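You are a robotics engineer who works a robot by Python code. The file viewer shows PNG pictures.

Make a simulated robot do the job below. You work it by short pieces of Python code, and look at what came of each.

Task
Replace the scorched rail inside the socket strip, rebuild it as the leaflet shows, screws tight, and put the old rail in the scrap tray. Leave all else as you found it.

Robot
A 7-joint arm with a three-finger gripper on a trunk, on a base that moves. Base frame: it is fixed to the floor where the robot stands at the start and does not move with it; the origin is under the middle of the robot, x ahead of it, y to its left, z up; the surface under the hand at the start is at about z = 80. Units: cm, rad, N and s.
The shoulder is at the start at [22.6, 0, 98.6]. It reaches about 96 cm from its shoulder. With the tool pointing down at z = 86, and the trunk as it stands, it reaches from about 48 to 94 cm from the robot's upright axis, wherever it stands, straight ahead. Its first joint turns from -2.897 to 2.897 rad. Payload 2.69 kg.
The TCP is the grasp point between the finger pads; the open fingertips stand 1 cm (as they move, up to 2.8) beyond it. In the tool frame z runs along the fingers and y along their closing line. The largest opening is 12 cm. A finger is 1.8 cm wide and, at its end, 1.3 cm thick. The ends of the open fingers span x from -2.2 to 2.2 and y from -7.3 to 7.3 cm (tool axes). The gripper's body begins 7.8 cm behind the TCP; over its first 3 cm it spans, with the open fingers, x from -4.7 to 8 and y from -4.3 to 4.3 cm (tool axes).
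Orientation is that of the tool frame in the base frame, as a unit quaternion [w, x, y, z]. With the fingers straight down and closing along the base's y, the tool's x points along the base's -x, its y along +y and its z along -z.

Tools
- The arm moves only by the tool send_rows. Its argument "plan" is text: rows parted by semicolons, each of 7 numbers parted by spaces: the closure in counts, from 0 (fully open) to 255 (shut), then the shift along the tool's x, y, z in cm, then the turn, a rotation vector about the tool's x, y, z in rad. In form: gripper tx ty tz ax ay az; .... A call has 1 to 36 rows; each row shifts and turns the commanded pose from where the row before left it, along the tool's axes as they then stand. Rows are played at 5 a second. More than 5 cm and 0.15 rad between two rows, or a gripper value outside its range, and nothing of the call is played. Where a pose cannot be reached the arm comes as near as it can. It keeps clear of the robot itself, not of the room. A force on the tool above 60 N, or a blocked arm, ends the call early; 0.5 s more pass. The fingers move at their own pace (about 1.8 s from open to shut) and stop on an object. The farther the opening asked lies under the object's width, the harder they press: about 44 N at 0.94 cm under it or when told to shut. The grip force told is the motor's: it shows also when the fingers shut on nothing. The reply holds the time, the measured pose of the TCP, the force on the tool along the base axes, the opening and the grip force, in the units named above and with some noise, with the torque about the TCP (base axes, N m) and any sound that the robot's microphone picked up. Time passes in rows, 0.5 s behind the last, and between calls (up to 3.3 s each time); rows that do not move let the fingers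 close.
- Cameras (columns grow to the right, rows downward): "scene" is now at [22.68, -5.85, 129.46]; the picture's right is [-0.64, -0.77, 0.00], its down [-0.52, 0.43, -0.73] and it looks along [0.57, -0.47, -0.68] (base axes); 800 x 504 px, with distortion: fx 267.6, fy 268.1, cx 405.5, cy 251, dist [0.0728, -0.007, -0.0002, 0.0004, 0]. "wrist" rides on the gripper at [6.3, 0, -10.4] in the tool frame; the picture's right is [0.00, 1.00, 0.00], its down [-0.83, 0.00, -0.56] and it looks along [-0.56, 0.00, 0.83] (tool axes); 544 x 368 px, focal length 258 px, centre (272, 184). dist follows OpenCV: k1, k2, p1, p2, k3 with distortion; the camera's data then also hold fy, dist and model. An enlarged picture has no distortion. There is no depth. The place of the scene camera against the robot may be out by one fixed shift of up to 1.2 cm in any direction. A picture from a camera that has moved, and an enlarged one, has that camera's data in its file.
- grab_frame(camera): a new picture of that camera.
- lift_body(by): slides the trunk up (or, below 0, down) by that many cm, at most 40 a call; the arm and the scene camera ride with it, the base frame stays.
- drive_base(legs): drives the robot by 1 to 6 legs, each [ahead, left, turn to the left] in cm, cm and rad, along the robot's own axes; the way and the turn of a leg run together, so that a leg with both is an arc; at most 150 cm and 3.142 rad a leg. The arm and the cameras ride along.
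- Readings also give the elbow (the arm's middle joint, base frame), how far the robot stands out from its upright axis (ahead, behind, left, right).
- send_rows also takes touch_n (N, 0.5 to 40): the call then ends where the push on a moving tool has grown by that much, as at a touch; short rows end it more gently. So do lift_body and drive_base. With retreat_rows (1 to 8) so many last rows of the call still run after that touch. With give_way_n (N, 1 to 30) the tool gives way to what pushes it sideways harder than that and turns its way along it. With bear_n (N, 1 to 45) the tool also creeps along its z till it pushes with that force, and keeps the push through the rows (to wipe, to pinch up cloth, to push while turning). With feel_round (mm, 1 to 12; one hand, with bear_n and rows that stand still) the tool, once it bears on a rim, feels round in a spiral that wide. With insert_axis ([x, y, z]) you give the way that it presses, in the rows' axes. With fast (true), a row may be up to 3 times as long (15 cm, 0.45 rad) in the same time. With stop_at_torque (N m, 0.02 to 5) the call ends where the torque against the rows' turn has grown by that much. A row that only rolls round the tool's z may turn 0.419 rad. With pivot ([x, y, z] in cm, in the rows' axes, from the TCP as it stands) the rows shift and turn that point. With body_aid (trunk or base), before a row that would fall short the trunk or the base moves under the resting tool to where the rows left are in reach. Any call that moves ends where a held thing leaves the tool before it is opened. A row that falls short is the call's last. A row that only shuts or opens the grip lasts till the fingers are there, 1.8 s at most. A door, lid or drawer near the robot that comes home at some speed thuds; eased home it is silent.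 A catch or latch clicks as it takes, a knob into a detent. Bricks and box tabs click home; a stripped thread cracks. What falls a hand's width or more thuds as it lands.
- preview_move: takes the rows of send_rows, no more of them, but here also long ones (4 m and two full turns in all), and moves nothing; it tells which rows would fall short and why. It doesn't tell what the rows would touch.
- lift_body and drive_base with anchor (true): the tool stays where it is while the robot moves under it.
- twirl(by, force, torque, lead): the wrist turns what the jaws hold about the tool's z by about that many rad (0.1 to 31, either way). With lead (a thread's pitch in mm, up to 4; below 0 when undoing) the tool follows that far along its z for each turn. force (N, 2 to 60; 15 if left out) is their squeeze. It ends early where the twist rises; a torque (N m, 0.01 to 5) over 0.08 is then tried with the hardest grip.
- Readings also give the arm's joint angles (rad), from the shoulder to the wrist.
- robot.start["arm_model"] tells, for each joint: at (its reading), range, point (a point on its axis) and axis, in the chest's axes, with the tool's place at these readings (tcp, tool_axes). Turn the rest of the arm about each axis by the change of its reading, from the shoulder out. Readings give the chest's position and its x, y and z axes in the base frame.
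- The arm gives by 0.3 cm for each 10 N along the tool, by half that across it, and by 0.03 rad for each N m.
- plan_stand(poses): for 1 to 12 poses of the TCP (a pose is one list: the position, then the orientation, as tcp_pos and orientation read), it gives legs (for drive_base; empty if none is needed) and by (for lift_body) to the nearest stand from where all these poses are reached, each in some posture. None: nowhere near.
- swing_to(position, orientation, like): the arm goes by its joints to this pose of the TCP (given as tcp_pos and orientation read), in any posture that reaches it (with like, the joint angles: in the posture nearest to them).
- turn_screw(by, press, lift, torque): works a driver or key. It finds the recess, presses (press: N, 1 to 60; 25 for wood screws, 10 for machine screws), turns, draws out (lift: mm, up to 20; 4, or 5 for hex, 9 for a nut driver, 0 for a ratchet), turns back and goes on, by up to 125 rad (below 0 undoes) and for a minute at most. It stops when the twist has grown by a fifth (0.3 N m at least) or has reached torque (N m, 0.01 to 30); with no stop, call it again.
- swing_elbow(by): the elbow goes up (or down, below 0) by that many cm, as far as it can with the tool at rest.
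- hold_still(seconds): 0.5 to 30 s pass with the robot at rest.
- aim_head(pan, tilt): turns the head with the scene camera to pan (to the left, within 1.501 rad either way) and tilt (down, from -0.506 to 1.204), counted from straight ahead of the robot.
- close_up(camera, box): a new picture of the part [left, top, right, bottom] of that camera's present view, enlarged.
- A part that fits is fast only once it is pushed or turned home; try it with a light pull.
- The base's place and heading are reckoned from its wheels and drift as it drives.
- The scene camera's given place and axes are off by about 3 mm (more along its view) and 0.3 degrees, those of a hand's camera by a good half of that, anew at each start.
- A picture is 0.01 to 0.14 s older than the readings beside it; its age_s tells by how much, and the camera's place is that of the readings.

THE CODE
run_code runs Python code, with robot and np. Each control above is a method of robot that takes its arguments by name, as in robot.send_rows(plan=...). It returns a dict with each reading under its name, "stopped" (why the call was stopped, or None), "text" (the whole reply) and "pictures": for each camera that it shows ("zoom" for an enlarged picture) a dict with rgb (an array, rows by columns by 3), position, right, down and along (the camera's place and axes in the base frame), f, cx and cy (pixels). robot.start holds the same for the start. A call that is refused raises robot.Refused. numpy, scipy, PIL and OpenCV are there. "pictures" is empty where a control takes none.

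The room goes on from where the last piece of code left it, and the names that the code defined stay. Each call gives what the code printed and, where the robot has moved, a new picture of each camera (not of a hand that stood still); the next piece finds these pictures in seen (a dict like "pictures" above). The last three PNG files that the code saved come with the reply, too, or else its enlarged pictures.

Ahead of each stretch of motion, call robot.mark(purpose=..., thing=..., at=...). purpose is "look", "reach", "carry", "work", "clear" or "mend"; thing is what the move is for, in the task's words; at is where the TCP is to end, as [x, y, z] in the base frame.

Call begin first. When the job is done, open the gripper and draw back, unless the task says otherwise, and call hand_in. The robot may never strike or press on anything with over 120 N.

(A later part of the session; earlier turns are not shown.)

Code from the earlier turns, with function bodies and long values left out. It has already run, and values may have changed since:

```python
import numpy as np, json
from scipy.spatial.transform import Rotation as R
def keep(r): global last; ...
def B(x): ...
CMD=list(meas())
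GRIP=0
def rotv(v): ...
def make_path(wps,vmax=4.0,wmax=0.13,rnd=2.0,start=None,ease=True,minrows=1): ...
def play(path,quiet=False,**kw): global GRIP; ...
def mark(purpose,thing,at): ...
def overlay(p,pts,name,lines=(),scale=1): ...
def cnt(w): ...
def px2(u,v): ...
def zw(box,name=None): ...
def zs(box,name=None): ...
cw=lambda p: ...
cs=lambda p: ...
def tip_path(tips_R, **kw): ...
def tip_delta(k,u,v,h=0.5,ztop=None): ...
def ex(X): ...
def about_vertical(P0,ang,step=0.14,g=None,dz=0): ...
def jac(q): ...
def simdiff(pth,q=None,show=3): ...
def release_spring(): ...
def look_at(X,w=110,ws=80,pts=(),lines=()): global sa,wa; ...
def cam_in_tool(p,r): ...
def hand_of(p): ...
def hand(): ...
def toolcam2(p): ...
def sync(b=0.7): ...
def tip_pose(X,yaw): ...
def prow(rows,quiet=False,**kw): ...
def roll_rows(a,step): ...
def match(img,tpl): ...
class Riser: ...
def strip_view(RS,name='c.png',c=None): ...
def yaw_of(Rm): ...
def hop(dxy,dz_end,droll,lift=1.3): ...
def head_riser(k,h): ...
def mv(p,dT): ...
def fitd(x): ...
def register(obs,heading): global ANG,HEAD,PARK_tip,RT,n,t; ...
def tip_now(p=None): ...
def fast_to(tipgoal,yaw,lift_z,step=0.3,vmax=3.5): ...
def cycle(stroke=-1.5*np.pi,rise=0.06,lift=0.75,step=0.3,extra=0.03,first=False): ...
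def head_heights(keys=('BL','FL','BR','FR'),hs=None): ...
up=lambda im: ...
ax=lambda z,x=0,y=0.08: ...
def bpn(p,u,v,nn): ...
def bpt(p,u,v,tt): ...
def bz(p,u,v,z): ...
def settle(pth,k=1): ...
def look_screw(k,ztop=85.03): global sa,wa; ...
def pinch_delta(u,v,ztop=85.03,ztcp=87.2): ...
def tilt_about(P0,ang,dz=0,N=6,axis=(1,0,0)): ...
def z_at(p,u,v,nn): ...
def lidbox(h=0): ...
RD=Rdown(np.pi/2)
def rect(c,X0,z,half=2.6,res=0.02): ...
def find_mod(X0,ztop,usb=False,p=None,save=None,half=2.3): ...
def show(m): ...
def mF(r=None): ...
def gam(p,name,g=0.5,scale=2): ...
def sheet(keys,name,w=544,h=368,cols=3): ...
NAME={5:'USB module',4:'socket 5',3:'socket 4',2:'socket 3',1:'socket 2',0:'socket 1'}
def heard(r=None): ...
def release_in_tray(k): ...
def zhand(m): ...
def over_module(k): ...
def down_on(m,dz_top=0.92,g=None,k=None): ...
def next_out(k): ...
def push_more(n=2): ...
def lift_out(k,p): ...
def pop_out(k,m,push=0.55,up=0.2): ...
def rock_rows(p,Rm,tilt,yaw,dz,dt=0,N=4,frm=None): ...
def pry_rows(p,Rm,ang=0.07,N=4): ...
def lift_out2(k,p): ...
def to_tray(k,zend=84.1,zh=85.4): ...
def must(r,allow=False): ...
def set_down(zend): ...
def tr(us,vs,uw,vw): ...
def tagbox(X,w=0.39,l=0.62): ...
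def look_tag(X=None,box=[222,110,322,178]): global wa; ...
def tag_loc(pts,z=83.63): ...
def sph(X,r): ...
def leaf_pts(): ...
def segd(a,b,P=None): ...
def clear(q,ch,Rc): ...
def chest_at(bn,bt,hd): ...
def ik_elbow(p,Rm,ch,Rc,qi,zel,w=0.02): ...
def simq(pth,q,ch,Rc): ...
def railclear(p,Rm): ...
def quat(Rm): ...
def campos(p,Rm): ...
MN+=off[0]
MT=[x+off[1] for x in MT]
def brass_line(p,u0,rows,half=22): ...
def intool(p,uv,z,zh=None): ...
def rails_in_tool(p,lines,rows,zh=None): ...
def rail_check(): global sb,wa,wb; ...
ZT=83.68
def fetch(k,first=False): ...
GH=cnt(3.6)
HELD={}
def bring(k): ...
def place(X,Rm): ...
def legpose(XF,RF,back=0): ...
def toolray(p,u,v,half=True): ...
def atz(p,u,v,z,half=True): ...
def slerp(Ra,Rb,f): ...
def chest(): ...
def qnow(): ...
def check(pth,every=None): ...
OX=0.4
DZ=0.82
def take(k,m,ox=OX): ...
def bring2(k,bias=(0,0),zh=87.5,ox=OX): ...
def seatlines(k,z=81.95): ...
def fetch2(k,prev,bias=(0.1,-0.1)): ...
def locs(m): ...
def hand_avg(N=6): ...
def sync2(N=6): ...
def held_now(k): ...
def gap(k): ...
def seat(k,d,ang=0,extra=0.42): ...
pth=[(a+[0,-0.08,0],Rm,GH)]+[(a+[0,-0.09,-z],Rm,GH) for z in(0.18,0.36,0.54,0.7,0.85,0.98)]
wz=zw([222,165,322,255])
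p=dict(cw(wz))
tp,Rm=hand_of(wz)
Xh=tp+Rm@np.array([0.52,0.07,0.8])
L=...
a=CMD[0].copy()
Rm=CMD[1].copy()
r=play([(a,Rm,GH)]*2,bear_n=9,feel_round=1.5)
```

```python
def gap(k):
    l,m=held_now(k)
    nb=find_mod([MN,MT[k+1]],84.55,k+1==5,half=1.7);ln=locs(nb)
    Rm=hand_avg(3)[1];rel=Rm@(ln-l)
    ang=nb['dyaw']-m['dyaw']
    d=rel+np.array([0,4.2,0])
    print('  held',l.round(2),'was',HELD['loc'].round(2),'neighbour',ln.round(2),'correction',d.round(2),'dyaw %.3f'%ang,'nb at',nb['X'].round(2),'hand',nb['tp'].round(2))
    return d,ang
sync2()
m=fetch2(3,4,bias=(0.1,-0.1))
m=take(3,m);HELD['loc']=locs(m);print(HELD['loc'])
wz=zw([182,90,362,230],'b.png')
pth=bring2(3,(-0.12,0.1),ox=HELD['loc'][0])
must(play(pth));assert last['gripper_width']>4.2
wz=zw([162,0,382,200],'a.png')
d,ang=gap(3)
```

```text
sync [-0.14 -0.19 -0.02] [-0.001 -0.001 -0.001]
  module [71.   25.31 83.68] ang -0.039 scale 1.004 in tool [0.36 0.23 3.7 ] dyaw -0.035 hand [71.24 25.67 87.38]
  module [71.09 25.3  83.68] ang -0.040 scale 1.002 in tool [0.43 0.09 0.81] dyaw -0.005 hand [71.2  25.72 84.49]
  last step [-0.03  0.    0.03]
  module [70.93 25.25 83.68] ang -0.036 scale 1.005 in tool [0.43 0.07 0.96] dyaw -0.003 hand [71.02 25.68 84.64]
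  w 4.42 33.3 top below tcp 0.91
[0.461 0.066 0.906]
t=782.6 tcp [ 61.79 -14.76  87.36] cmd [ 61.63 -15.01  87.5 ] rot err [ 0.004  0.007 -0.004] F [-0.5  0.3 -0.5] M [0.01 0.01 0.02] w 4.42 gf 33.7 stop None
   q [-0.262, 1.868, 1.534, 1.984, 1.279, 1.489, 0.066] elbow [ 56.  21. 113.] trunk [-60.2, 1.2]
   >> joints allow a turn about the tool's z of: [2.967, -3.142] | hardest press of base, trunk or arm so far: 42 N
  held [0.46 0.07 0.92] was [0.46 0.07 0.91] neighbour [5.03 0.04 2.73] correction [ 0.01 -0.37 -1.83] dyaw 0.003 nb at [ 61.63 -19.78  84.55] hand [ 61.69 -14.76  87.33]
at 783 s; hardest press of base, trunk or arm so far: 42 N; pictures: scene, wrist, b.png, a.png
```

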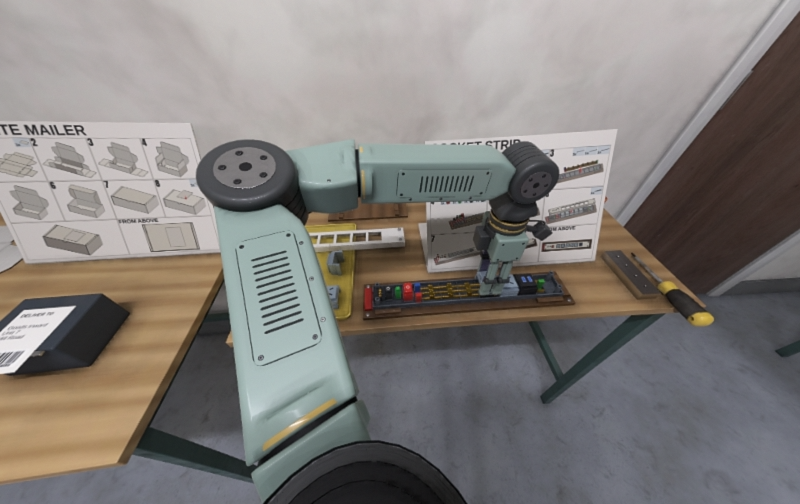

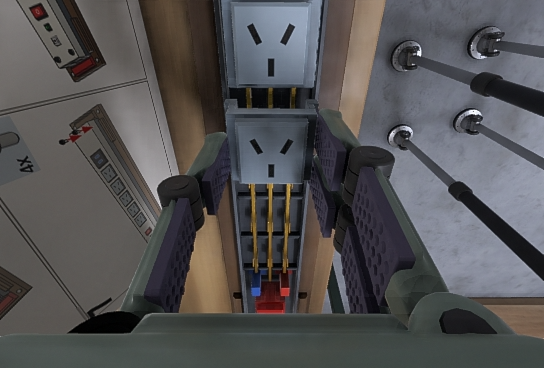

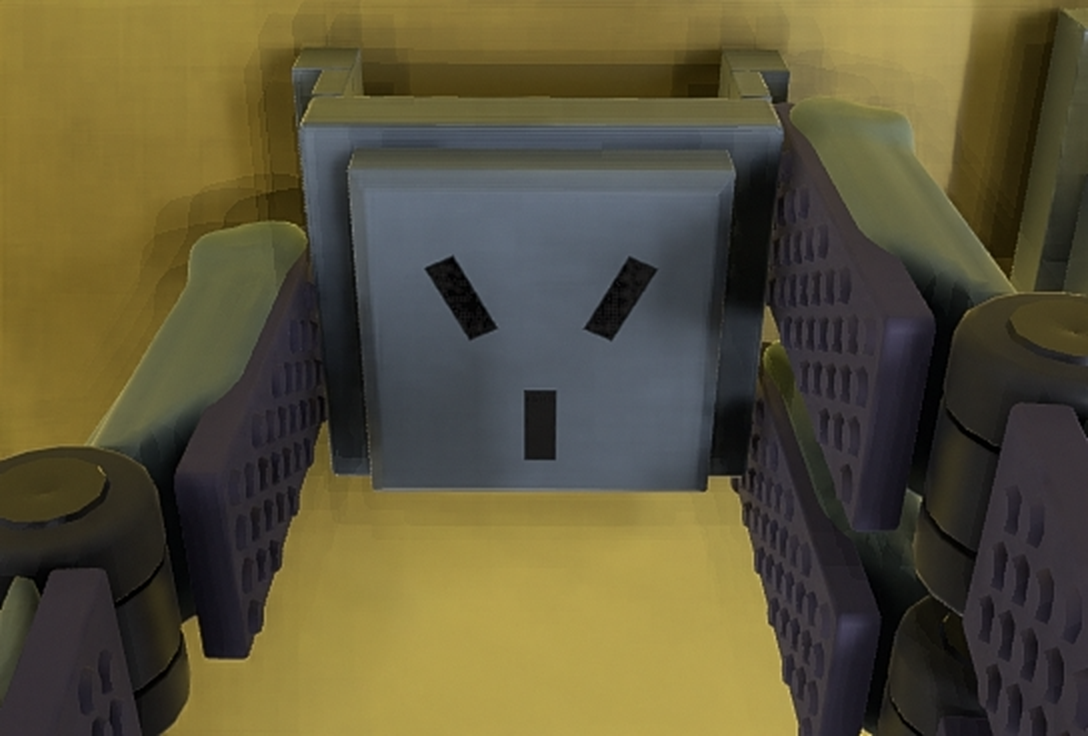

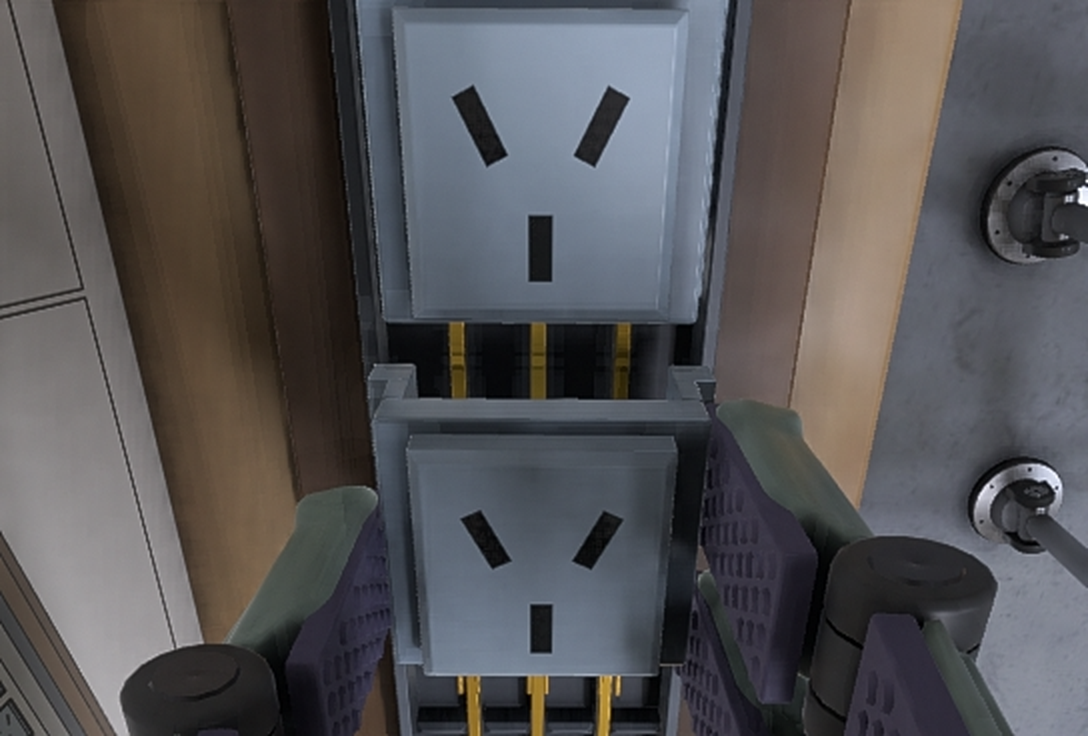

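```python
def seat2(k,d,gapf=None):
    gapf=gapf or gap
    mark('work',NAME[k],CMD[0]+d)
    a=CMD[0].copy();b=a+[d[0],d[1],0];Rm=CMD[1].copy()
    pth=make_path([(b+[0,0,-0.25],Rm,None),(b+[0,0,d[2]+0.75],Rm,None)],vmax=0.4,rnd=0.12,ease=False)
    must(play(pth,touch_n=7,quiet=True))
    d2,_=gapf(k)
    if np.abs(d2[:2]).max()>0.07:
        assert np.abs(d2[:2]).max()<0.3
        must(play([(CMD[0]+[d2[0],d2[1],-0.05],CMD[1].copy(),GRIP)],touch_n=7,quiet=True))
    r=play([(CMD[0].copy(),CMD[1].copy(),GRIP)]*2,bear_n=9,feel_round=1.5,quiet=True);h=heard()
    print('  ',r['stopped'],h,r.get('the tool went since the first touch'),'F',mF().round(1),'w',r['gripper_width'],'t',r['time_s'])
    d3,_=gapf(k)
    return any('snap' in x for x in h),d3
print(seat2(3,d))
```

```text
held [0.45 0.07 0.92] was [0.46 0.07 0.91] neighbour [4.59 0.02 1.91] correction [ 0.04  0.06 -0.98] dyaw 0.001 nb at [ 61.73 -19.91  84.55] hand [ 61.76 -15.32  86.49]
   stopped in row 2: it sank and bears again, or is held from two sides; the commanded pose is now the measured one ['heard: snap'] [0.0, -0.03, -0.44] F [0.3 0.9 5.2] w 4.42 t 786.5
  held [0.46 0.06 0.91] was [0.46 0.07 0.91] neighbour [4.68 0.07 0.9 ] correction [-0.02 -0.02 -0.  ] dyaw 0.002 nb at [ 61.67 -19.84  84.55] hand [ 61.76 -15.17  85.52]
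(True, array([-0.017, -0.022, -0.003]))
at 787 s; hardest press of base, trunk or arm so far: 42 N; pictures: scene, wrist, 1112_zoom.png, 1119_zoom.png, 1121_zoom.png
```

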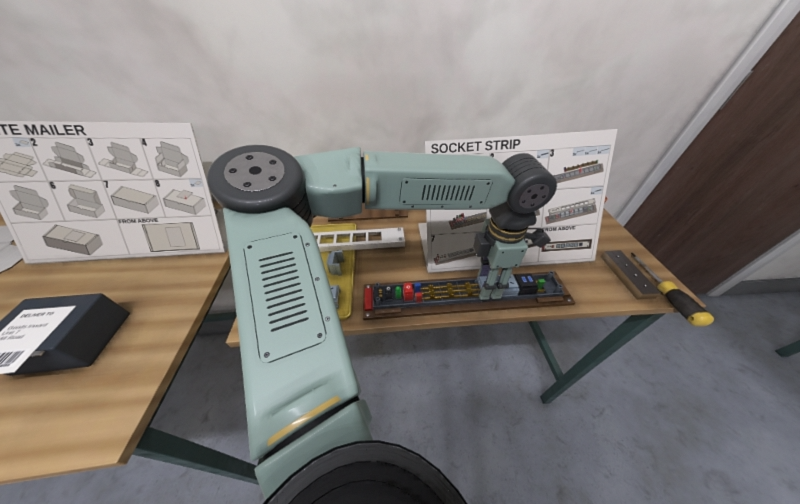

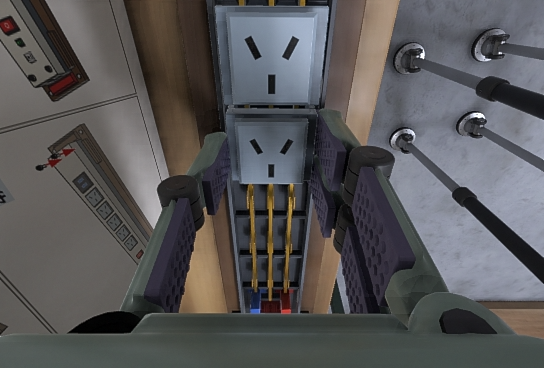

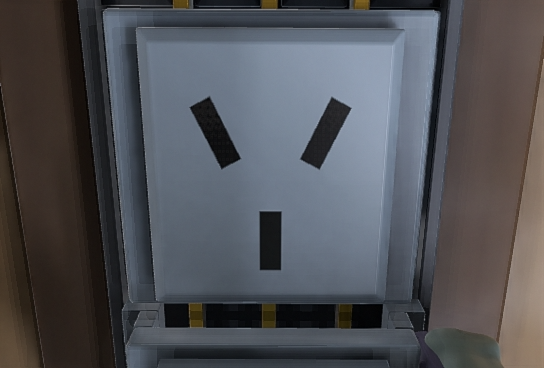

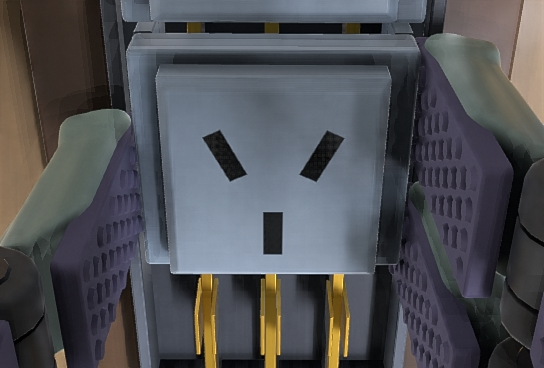

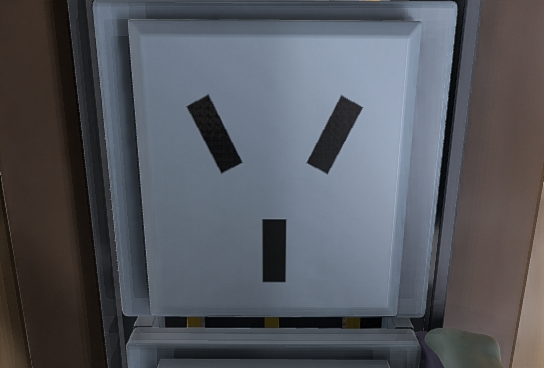

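```python
def one(k):
    sync2()
    m=fetch2(k,k+1,bias=(0.05,-0.1))
    m=take(k,m);HELD['loc']=locs(m);print(HELD['loc'])
    pth=bring2(k,(-0.1,0.0),ox=HELD['loc'][0])
    must(play(pth));assert last['gripper_width']>4.2
    d,ang=gap(k);assert np.abs(d[:2]).max()<0.6 and abs(ang)<0.02
    print(seat2(k,d))
one(2)
wz=zw([162,0,382,200],'a.png')
```

```text
sync [-0.15  0.11  0.02] [-0.001  0.001 -0.001]
  module [63.02 25.01 83.68] ang -0.005 scale 0.996 in tool [0.37 0.07 3.5 ] dyaw -0.006 hand [63.08 25.38 87.18]
  module [62.98 25.01 83.68] ang -0.008 scale 1.005 in tool [ 0.1  -0.03  0.9 ] dyaw -0.005 hand [62.95 25.11 84.58]
  last step [ 0.09  0.   -0.03]
  module [63.11 25.05 83.68] ang -0.001 scale 1.001 in tool [0.12 0.06 0.76] dyaw 0.001 hand [63.18 25.17 84.44]
  w 4.41 33.8 top below tcp 0.75
[0.119 0.06  0.749]
t=797.9 tcp [ 61.8  -11.3   87.49] cmd [ 61.65 -11.2   87.5 ] rot err [ 0.001  0.002 -0.004] F [ 0.5 -0.4 -0.2] M [ 0.01 -0.01 -0.02] w 4.41 gf 33.6 stop None
   q [-0.367, 1.881, 1.518, 2.049, 1.271, 1.475, 0.106] elbow [ 55.  24. 114.] trunk [-60.0, 1.3]
   >> joints allow a turn about the tool's z of: [2.967, -3.142] | hardest press of base, trunk or arm so far: 42 N
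  held [0.14 0.06 0.72] was [0.12 0.06 0.75] neighbour [ 4.36 -0.05  2.85] correction [ 0.1  -0.02 -2.14] dyaw -0.002 nb at [ 61.65 -15.75  84.55] hand [ 61.6  -11.41  87.46]
  held [0.14 0.06 0.72] was [0.12 0.06 0.75] neighbour [4.36 0.02 1.47] correction [ 0.04 -0.02 -0.76] dyaw -0.002 nb at [ 61.6  -15.61  84.55] hand [ 61.63 -11.26  86.08]
   stopped in row 2: it sank and bears again, or is held from two sides; the commanded pose is now the measured one ['heard: snap'] [-0.01, -0.03, 0.02] F [0.1 0.4 5.5] w 4.41 t 801.2
  held [0.13 0.06 0.73] was [0.12 0.06 0.75] neighbour [4.34 0.07 0.76] correction [-0.01 -0.01 -0.03] dyaw -0.003 nb at [ 61.57 -15.71  84.55] hand [ 61.65 -11.38  85.43]
(True, array([-0.013, -0.009, -0.034]))
at 801 s; hardest press of base, trunk or arm so far: 42 N; pictures: scene, wrist, a.png
```

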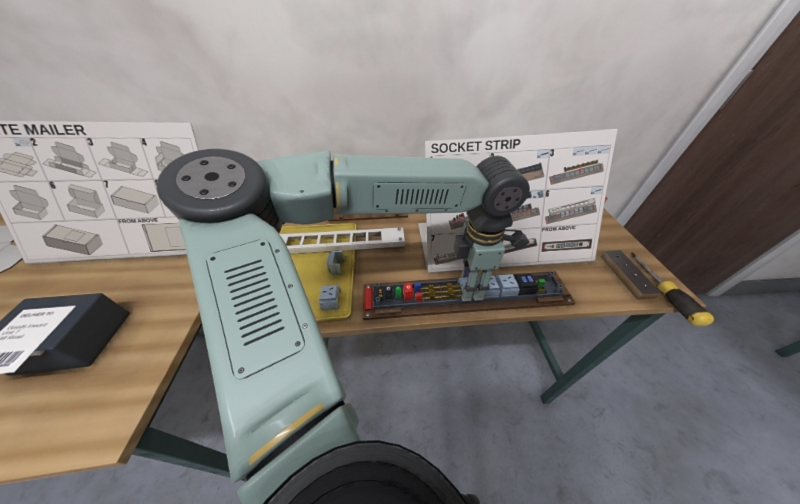

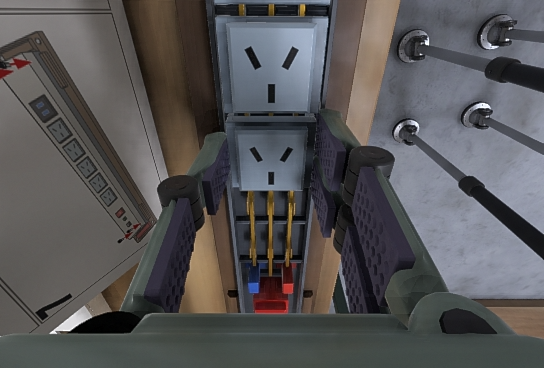

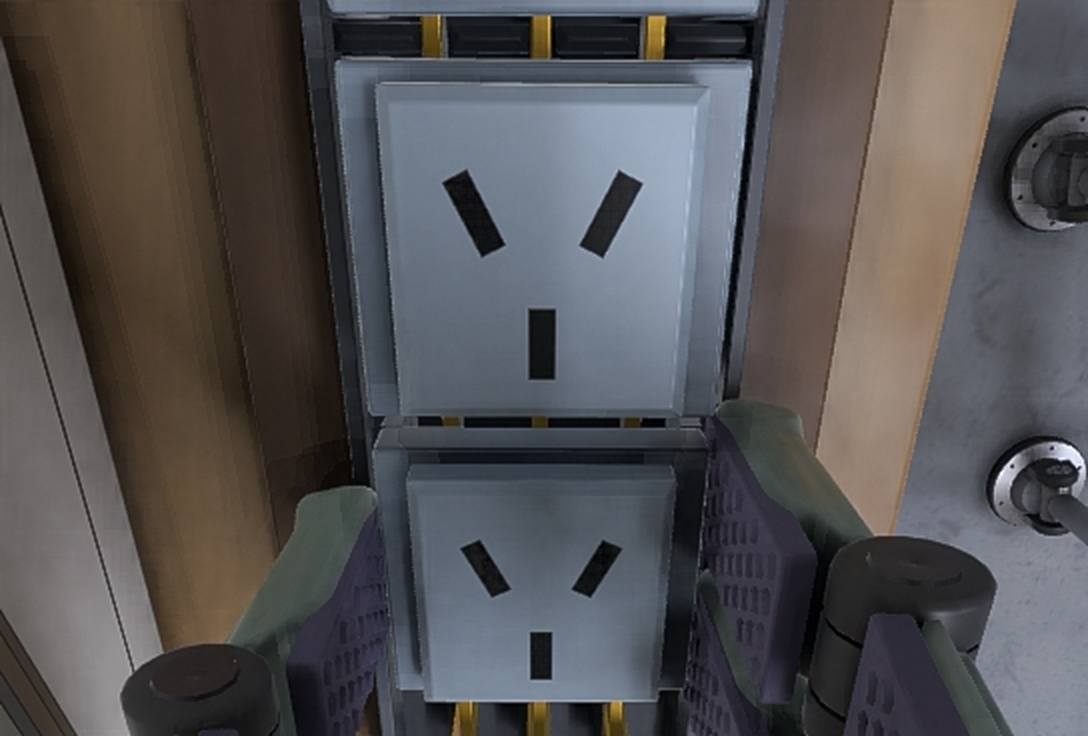

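```python
def take(k,m,ox=OX):
    d=m['R']@(m['loc']-np.array([ox,0.06,0]));d[2]=ZT+DZ-zhand(m)
    must(play(make_path([(CMD[0]+d,rotv([0,0,m['dyaw']])@CMD[1],cnt(5.3))],vmax=1.2),quiet=True,touch_n=8))
    m=find_mod(m['X'][:2],ZT,k==5);show(m)
    l=locs(m);d=m['R']@(l-np.array([np.clip(l[0],ox-0.1,ox+0.1),0.06,DZ]));print('  last step',d.round(2));assert np.abs(d).max()<0.4,d
    p=CMD[0]+d;Rm=CMD[1].copy()
    must(play([(p,Rm,cnt(4.8)),(p,Rm,GH),(p,Rm,GH)],quiet=True))
    m=find_mod(m['X'][:2],ZT,k==5);show(m);print('  w',last['gripper_width'],last['grip_force'],'top below tcp %.2f'%(zhand(m)-ZT));assert last['gripper_width']>4.2
    HELD['h']=zhand(m)-ZT;HELD['m']=m
    return m
one(1)
wz=zw([162,0,382,200],'a.png')
sa=zs([290,230,370,300],'b.png')
```

```text
sync [-0.21 -0.01  0.15] [-0.001 -0.002  0.001]
  module [62.8  19.55 83.68] ang -0.019 scale 0.996 in tool [0.29 0.2  3.56] dyaw -0.017 hand [63.   19.85 87.24]
  module [62.77 19.58 83.68] ang -0.020 scale 1.006 in tool [0.25 0.11 0.78] dyaw -0.003 hand [62.89 19.83 84.46]
  last step [-0.05  0.01  0.1 ]
  module [62.76 19.45 83.68] ang -0.023 scale 0.977 in tool [0.34 0.06 0.72] dyaw -0.008 hand [62.82 19.79 84.4 ]
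  w 4.41 33.7 top below tcp 0.97
[0.203 0.055 0.973]
t=810.7 tcp [61.93 -6.85 87.34] cmd [61.65 -6.87 87.5 ] rot err [ 0.001  0.002 -0.004] F [ 0.5 -0.5 -0.6] M [ 0.02 -0.02  0.  ] w 4.41 gf 32.9 stop None
   q [-0.494, 1.888, 1.51, 2.105, 1.265, 1.463, 0.18] elbow [ 52.  28. 114.] trunk [-60.0, 1.3]
   >> joints allow a turn about the tool's z of: [2.793, -3.142] | hardest press of base, trunk or arm so far: 42 N
  held [0.3  0.06 0.82] was [0.2  0.05 0.97] neighbour [4.54 0.19 2.66] correction [-0.14 -0.03 -1.85] dyaw 0.006 nb at [ 61.62 -11.58  84.55] hand [61.82 -7.05 87.23]
  held [0.3  0.06 0.83] was [0.2  0.05 0.97] neighbour [4.56 0.02 1.64] correction [ 0.03 -0.06 -0.81] dyaw 0.005 nb at [ 61.56 -11.55  84.55] hand [61.6 -7.  86.2]
   stopped in row 2: it sank and bears again, or is held from two sides; the commanded pose is now the measured one ['heard: snap'] [0.03, -0.03, 0.01] F [-0.   0.1  4.6] w 4.41 t 813.9
  held [0.3  0.06 0.83] was [0.2  0.05 0.97] neighbour [4.53 0.06 0.81] correction [-0.02 -0.03  0.02] dyaw 0.008 nb at [ 61.6  -11.46  84.55] hand [61.69 -6.91 85.27]
(True, array([-0.021, -0.033,  0.019]))
at 814 s; hardest press of base, trunk or arm so far: 42 N; pictures: scene, wrist, a.png, b.png
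```

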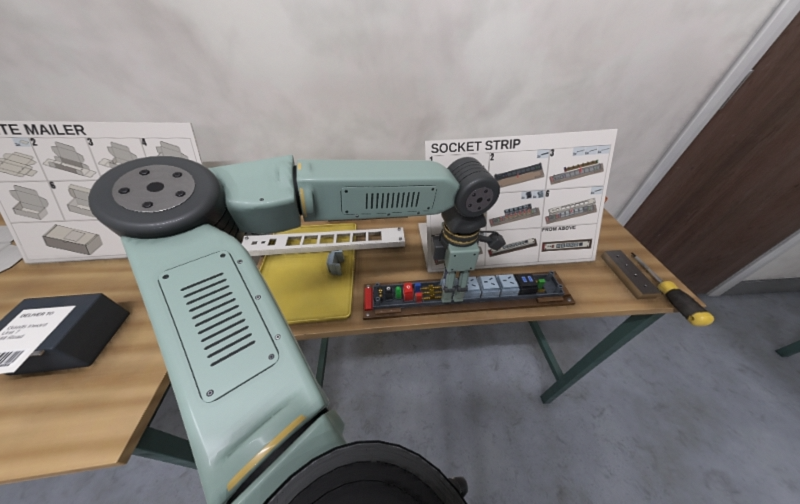

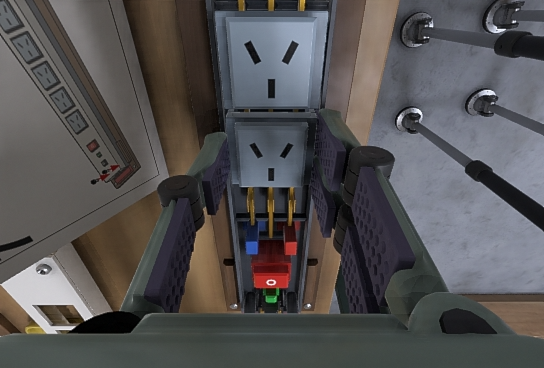

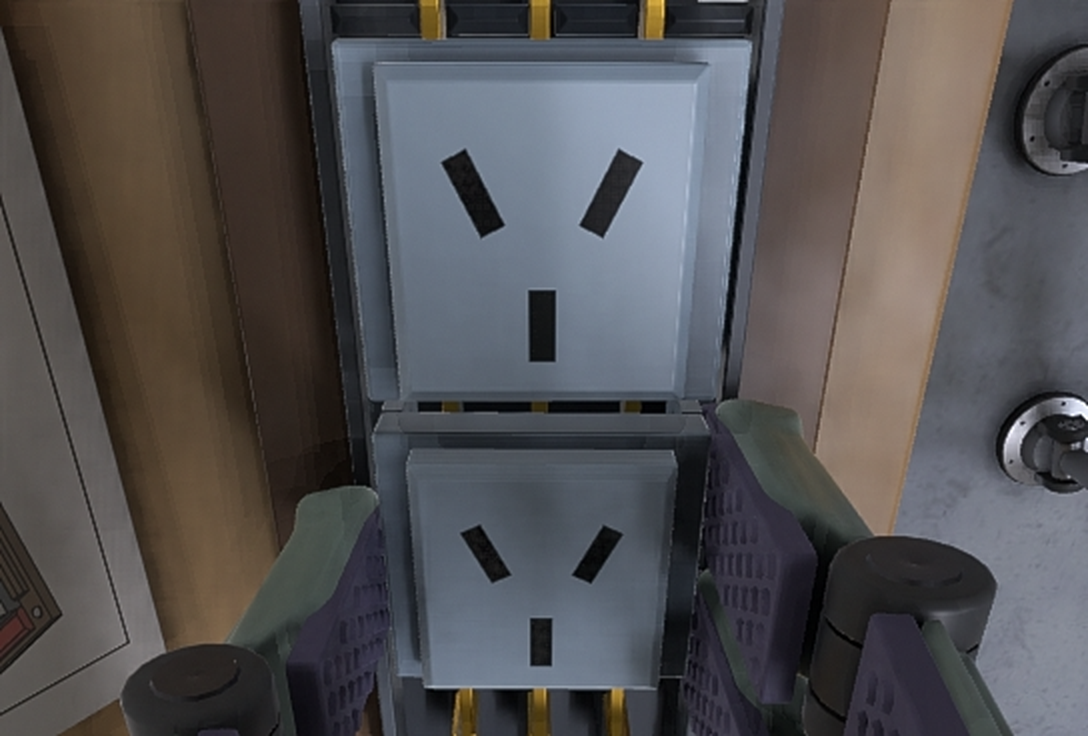

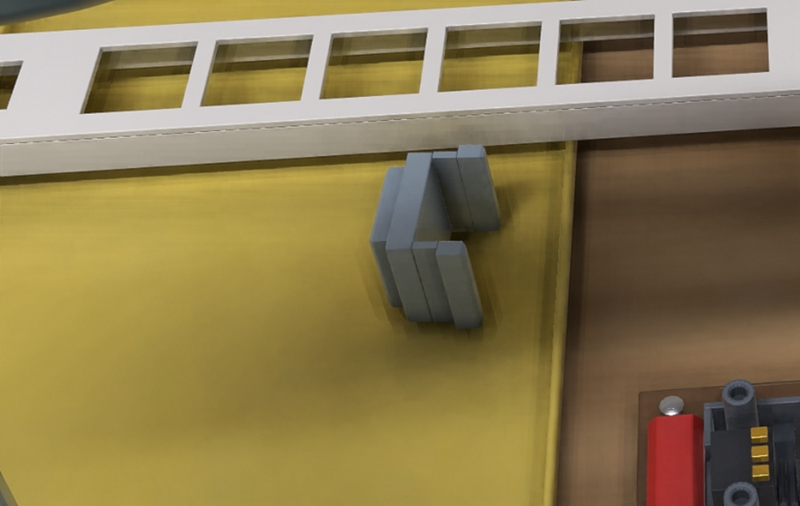

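```python
def boxl(x0,x1,y0,y1,z0,z1):
    L=[np.array([[x0,y0,z],[x1,y0,z],[x1,y1,z],[x0,y1,z],[x0,y0,z]]) for z in(z0,z1)]
    return L+[np.array([[x,y,z0],[x,y,z1]]) for x in(x0,x1) for y in(y0,y1)]
MODEL=boxl(1.9,2.47,-1.95,1.95,0,0.82)+boxl(-2.47,-1.9,-1.95,1.95,0,0.82)+boxl(-2.2,2.2,-1.95,1.95,1.66,2.47)+boxl(-1.72,1.72,-1.72,1.72,2.47,3.3)
X1=np.array([72.18,17.43,82.3]);R1=rotv([0,0,-0.045])@rotv([-np.pi/2,0,0])
sa=zs([315,243,357,283]);overlay(cs(sa)|{'rgb':sa['rgb']},[],'b.png',place(X1,R1),1)
def sidepose(X,Rm,back=0,a0=-0.9,z0=1.9):
    Rt=Rm@rotv([np.pi/4,0,0])@RD
    return X+Rm@np.array([0.06,a0,z0])-Rt[:,2]*(2.55+back),Rt
pg,Rg=sidepose(X1,R1);ppre,_=sidepose(X1,R1,3.2);print(pg,ppre,Rg[:,2])
X2=np.array([70.5,26.0,80.35]);pe,Re=sidepose(X2,np.eye(3));print(pe,Re[:,2])
sync2()
a=CMD[0].copy()
wps=[(np.r_[a[:2],88.3],RD,cnt(5.7)),(np.array([63.5,0,89.6]),RD,cnt(5.8)),(np.array([70.5,16,90.0]),slerp(RD,Rg,0.55),cnt(6.0)),(ppre+[0,0.3,1.6],Rg,None),(ppre,Rg,None)]
pA=make_path(wps,vmax=3.4,wmax=0.11,rnd=1.2)
pB=make_path([(pg,Rg,None)],start=(ppre,Rg),vmax=1)
pC=make_path([(pg+[0,0,1.6],Rg,None),(0.5*(pg+pe)+[0,0,2.6],slerp(Rg,Re,0.5),None),(pe+[0,0,1.2],Re,None),(pe,Re,None)],start=(pg,Rg),vmax=1.2,wmax=0.1,rnd=0.6)
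print(len(pA),len(pB),len(pC));check(pA+pB+pC,12);
```

```text
[72.407 21.127 85.003] [72.508 23.387 87.266] [-0.032 -0.706 -0.707]
[70.56  23.297 84.053] [ 0.     0.707 -0.707]
  sync [-0.18  0.15 -0.21] [ 0.    -0.002  0.   ]
13 5 19
0 [-0.5   1.89  1.52  2.11  1.27  1.45  0.17] [37.6 16.6  8.5 12. ] elbow [ 52.  28. 113.]
3 [-0.73  1.86  1.43  2.1   1.23  1.51  0.4 ] [42.9 16.6  8.7 11.4] elbow [ 47.  34. 113.]
6 [-0.97  1.68  1.38  1.94  1.18  1.51  0.8 ] [44.6 21.9 13.7 13. ] elbow [ 41.  40. 107.]
9 [-1.06  1.51  1.34  1.65  1.06  1.59  1.16] [44.7 33.  22.5 21.9] elbow [ 38.  42. 101.]
13 [-1.06  1.4   1.33  1.46  0.99  1.65  1.35] [44.3 39.1 27.  27. ] elbow [38. 41. 97.]
16 [-1.06  1.37  1.36  1.5   1.02  1.61  1.33] [44.1 37.2 25.1 25.1] elbow [38. 41. 96.]
19 [-1.06  1.39  1.34  1.52  1.01  1.61  1.31] [44.2 36.8 24.9 24.9] elbow [38. 41. 97.]
22 [-1.05  1.53  1.39  1.64  1.16  1.59  1.19] [44.7 32.2 23.5 21.6] elbow [ 38.  42. 101.]
26 [-1.    1.72  1.47  1.78  1.35  1.61  1.01] [44.8 24.9 21.3 16.5] elbow [ 40.  40. 108.]
29 [-0.91  1.83  1.58  1.86  1.51  1.66  0.86] [44.7 18.9 18.4 13. ] elbow [ 42.  38. 111.]
32 [-0.79  1.91  1.72  1.92  1.65  1.75  0.7 ] [43.8 13.1 12.7 10.2] elbow [ 45.  35. 114.]
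36 [-0.66  1.92  1.87  1.94  1.76  1.84  0.58] [41.9  8.6  8.2  8.7] elbow [ 49.  32. 114.]
  limit margin [1.8  0.23 0.7  0.45 1.1  0.16 1.65]
at 814 s; hardest press of base, trunk or arm so far: 42 N; pictures: b.png
```

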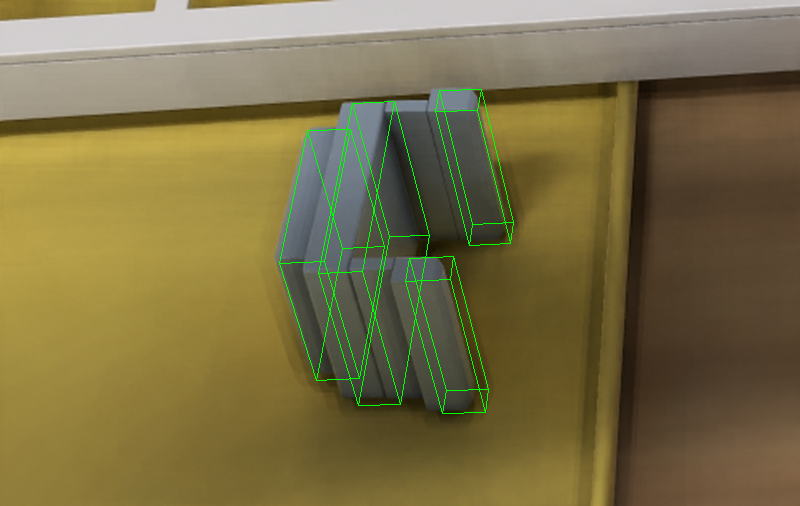

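```python
X1=np.array([72.18,17.6,82.3]);R1=rotv([0,0,-0.02])@rotv([-np.pi/2,0,0])
pg,Rg=sidepose(X1,R1);ppre,_=sidepose(X1,R1,3.2)
a=CMD[0].copy();Ra=CMD[1].copy()
mark('clear',NAME[1],a+[0,0,2.8])
must(play([(a,Ra,cnt(5.4))],quiet=True))
mark('mend','fallen socket module',pg)
wps=[(np.r_[a[:2],88.3],RD,cnt(5.7)),(np.array([63.5,0,89.6]),RD,cnt(5.8)),(np.array([70.5,16,90.0]),slerp(RD,Rg,0.55),cnt(5.9)),(ppre+[0,0.3,1.6],Rg,None),(ppre,Rg,None)]
pA=make_path(wps,vmax=3.4,wmax=0.11,rnd=1.2)
must(play(pA))
wz=zw([182,80,362,230]);overlay(cw(wz)|{'rgb':wz['rgb']},[],'a.png',place(X1,R1),2);gam(wz,'b.png',0.8)
print(hand_avg())
```

```text
t=817.6 tcp [72.45 23.34 87.25] cmd [72.36 23.56 87.27] rot err [-0.003  0.005  0.003] F [-0.2  0.3 -0.4] M [0. 0. 0.] w 5.88 gf 0.1 stop None
   q [-1.072, 1.395, 1.326, 1.461, 0.991, 1.648, 1.33] elbow [38. 41. 97.] trunk [-60.0, 1.3]
   >> joints allow a turn about the tool's z of: [1.745, -4.887] | hardest press of base, trunk or arm so far: 42 N
(array([72.352, 23.472, 87.329]), array([[-0.008, -1.   , -0.017],
       [-0.703,  0.017, -0.711],
       [ 0.711,  0.006, -0.703]]))
at 818 s; hardest press of base, trunk or arm so far: 42 N; pictures: scene, wrist, a.png, b.png
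```

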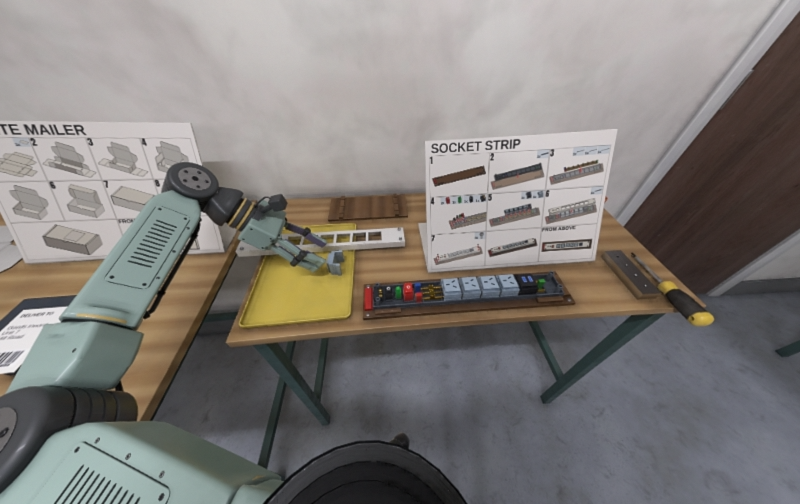

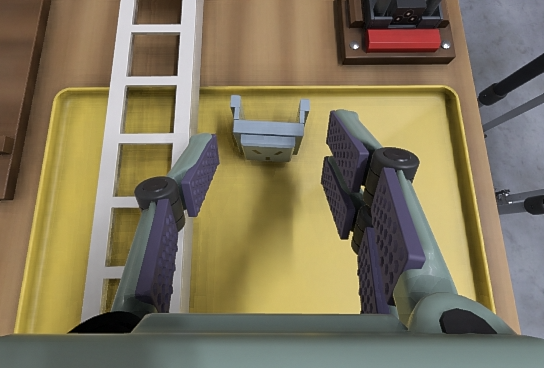

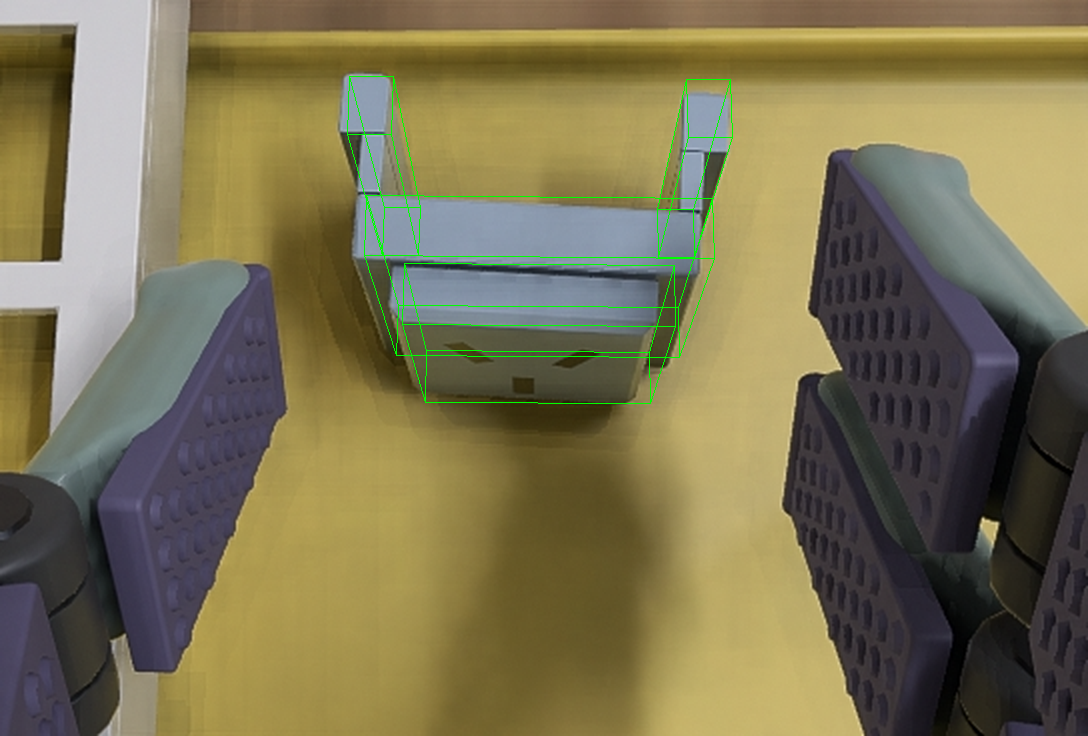

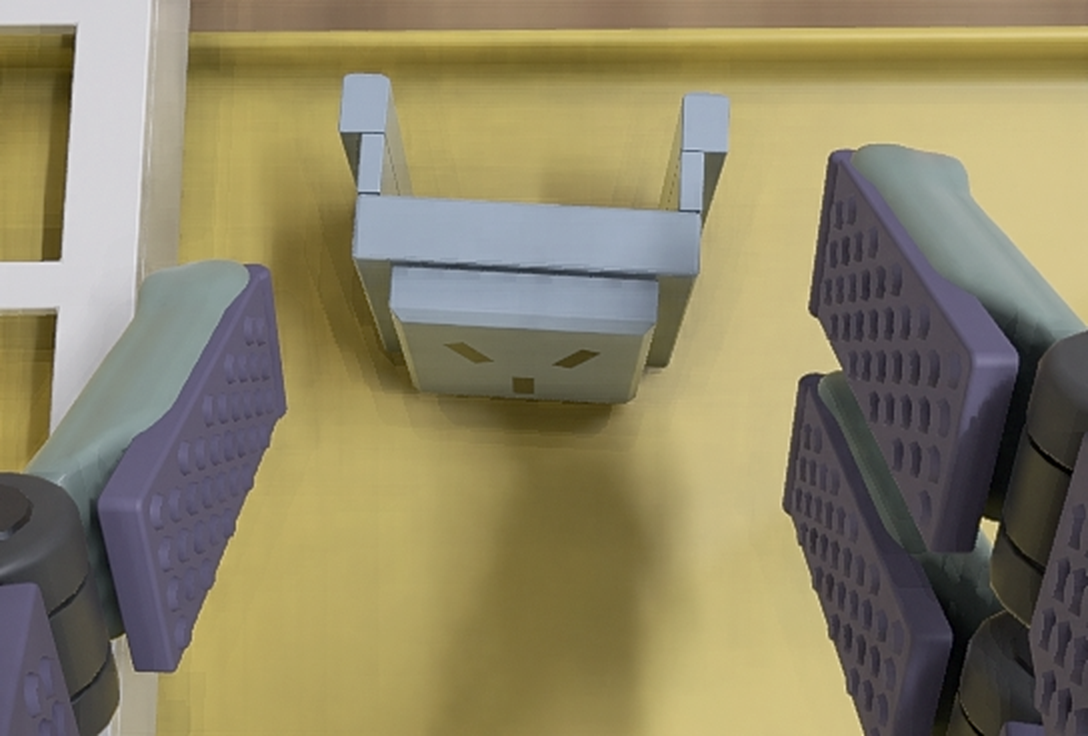

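```python
tp,Rm=hand_of(wz)
def tz(p,u,v,z):return bz(cw(p),*px2(u,v),z)
c=[tz(wz,u,v,84.25) for u,v in[(357,196),(700,212),(697,276),(354,258)]];print(np.round(c,2))
ax=(c[0]+c[3]-c[1]-c[2])/2;yaw=np.arctan2(ax[1],ax[0]);print(yaw,np.linalg.norm(ax))
R1=rotv([0,0,yaw])@rotv([-np.pi/2,0,0]);X1=np.mean(c,0)-R1@np.array([0,-1.95,2.065]);print(X1)
pg,Rg=sidepose(X1,R1)
d=pg-tp;dR=Rg@Rm.T;print(d,R.from_matrix(dR).as_rotvec())
p2=CMD[0]+d;R2=dR@CMD[1]
must(play(make_path([(p2,R2,cnt(5.5))],vmax=1.0),touch_n=6))
wz=zw([182,90,362,240]);overlay(cw(wz)|{'rgb':wz['rgb']},[],'a.png',place(X1,R1),2)
sa=zs([300,235,360,285],'b.png')
print(hand_avg()[0],pg)
```

```text
[[74.53 19.22 84.25]
 [70.18 19.49 84.25]
 [70.26 20.35 84.25]
 [74.56 20.06 84.25]]
-0.06441396783755214 4.333449434153703
[72.249 17.717 82.3  ]
[ 0.196 -2.063 -2.326] [ 0.005 -0.006 -0.047]
t=819.8 tcp [72.61 21.47 84.99] cmd [72.55 21.5  84.94] rot err [-0.001  0.005  0.002] F [-0.   0.9 -0.9] M [-0.03 -0.01 -0.04] w 5.56 gf 0.0 stop None
   q [-1.045, 1.365, 1.354, 1.475, 1.021, 1.628, 1.36] elbow [38. 41. 96.] trunk [-60.0, 1.3]
   >> joints allow a turn about the tool's z of: [1.745, -5.061] | hardest press of base, trunk or arm so far: 42 N
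[72.577 21.588 84.975] [72.548 21.409 85.003]
at 820 s; hardest press of base, trunk or arm so far: 42 N; pictures: scene, wrist, a.png, b.png
```

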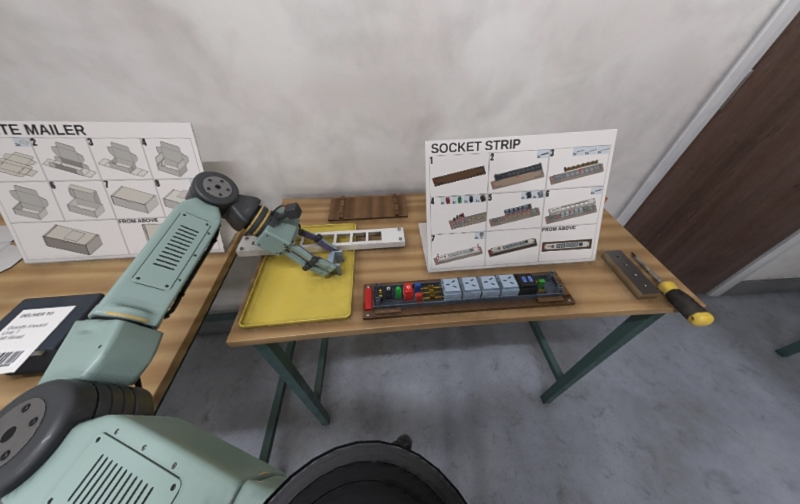

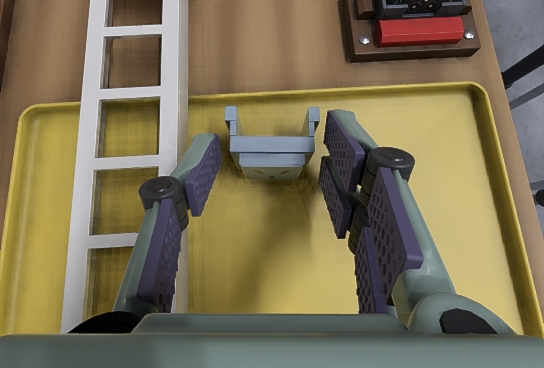

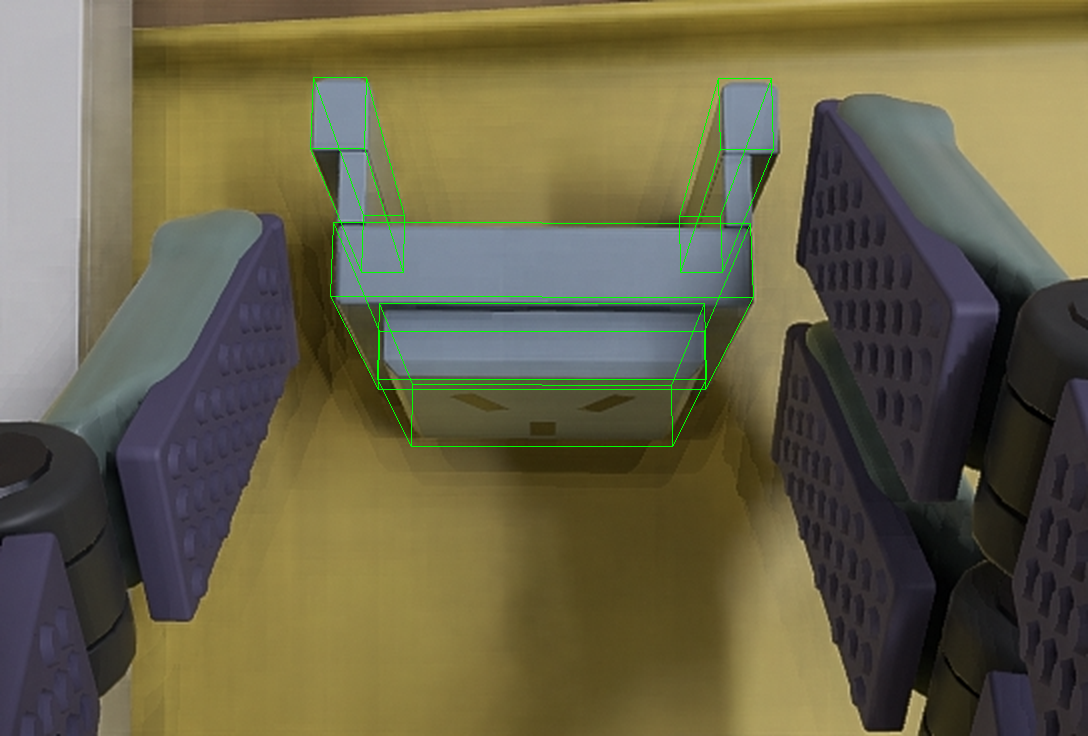

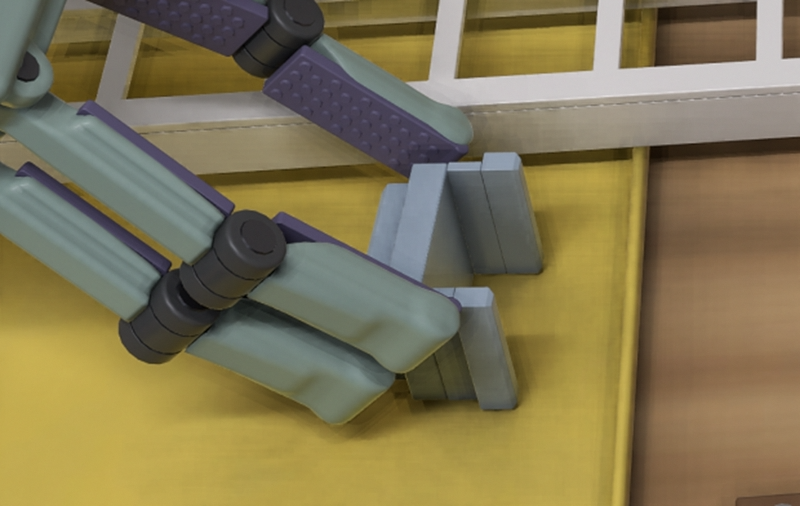

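```python
p=CMD[0]+[0,-0.14,0];Rm=CMD[1].copy()
must(play([(p,Rm,cnt(4.9)),(p,Rm,GH),(p,Rm,GH)]))
wz=zw([182,90,362,240]);overlay(cw(wz)|{'rgb':wz['rgb']},[],'a.png',place(X1,R1),2)
sa=zs([300,235,360,285],'b.png')
tp,Rm=hand_avg();print(tp,R1.T@(tp+2.55*Rm[:,2]-X1))
```

```text
t=821.0 tcp [72.8  21.4  84.99] cmd [72.55 21.36 84.94] rot err [-0.001  0.005  0.002] F [0.4 0.4 0.8] M [-0.01 -0.02  0.02] w 4.66 gf 44.0 stop None
   q [-1.045, 1.363, 1.356, 1.48, 1.023, 1.625, 1.356] elbow [38. 41. 96.] trunk [-60.0, 1.3]
   >> mean force: [0.18, -0.04, 0.99] | joints allow a turn about the tool's z of: [1.745, -5.061] | hardest press of base, trunk or arm so far: 42 N
[72.576 21.268 84.945] [ 0.095 -0.837  1.766]
at 821 s; hardest press of base, trunk or arm so far: 42 N; pictures: scene, wrist, a.png, b.png
```

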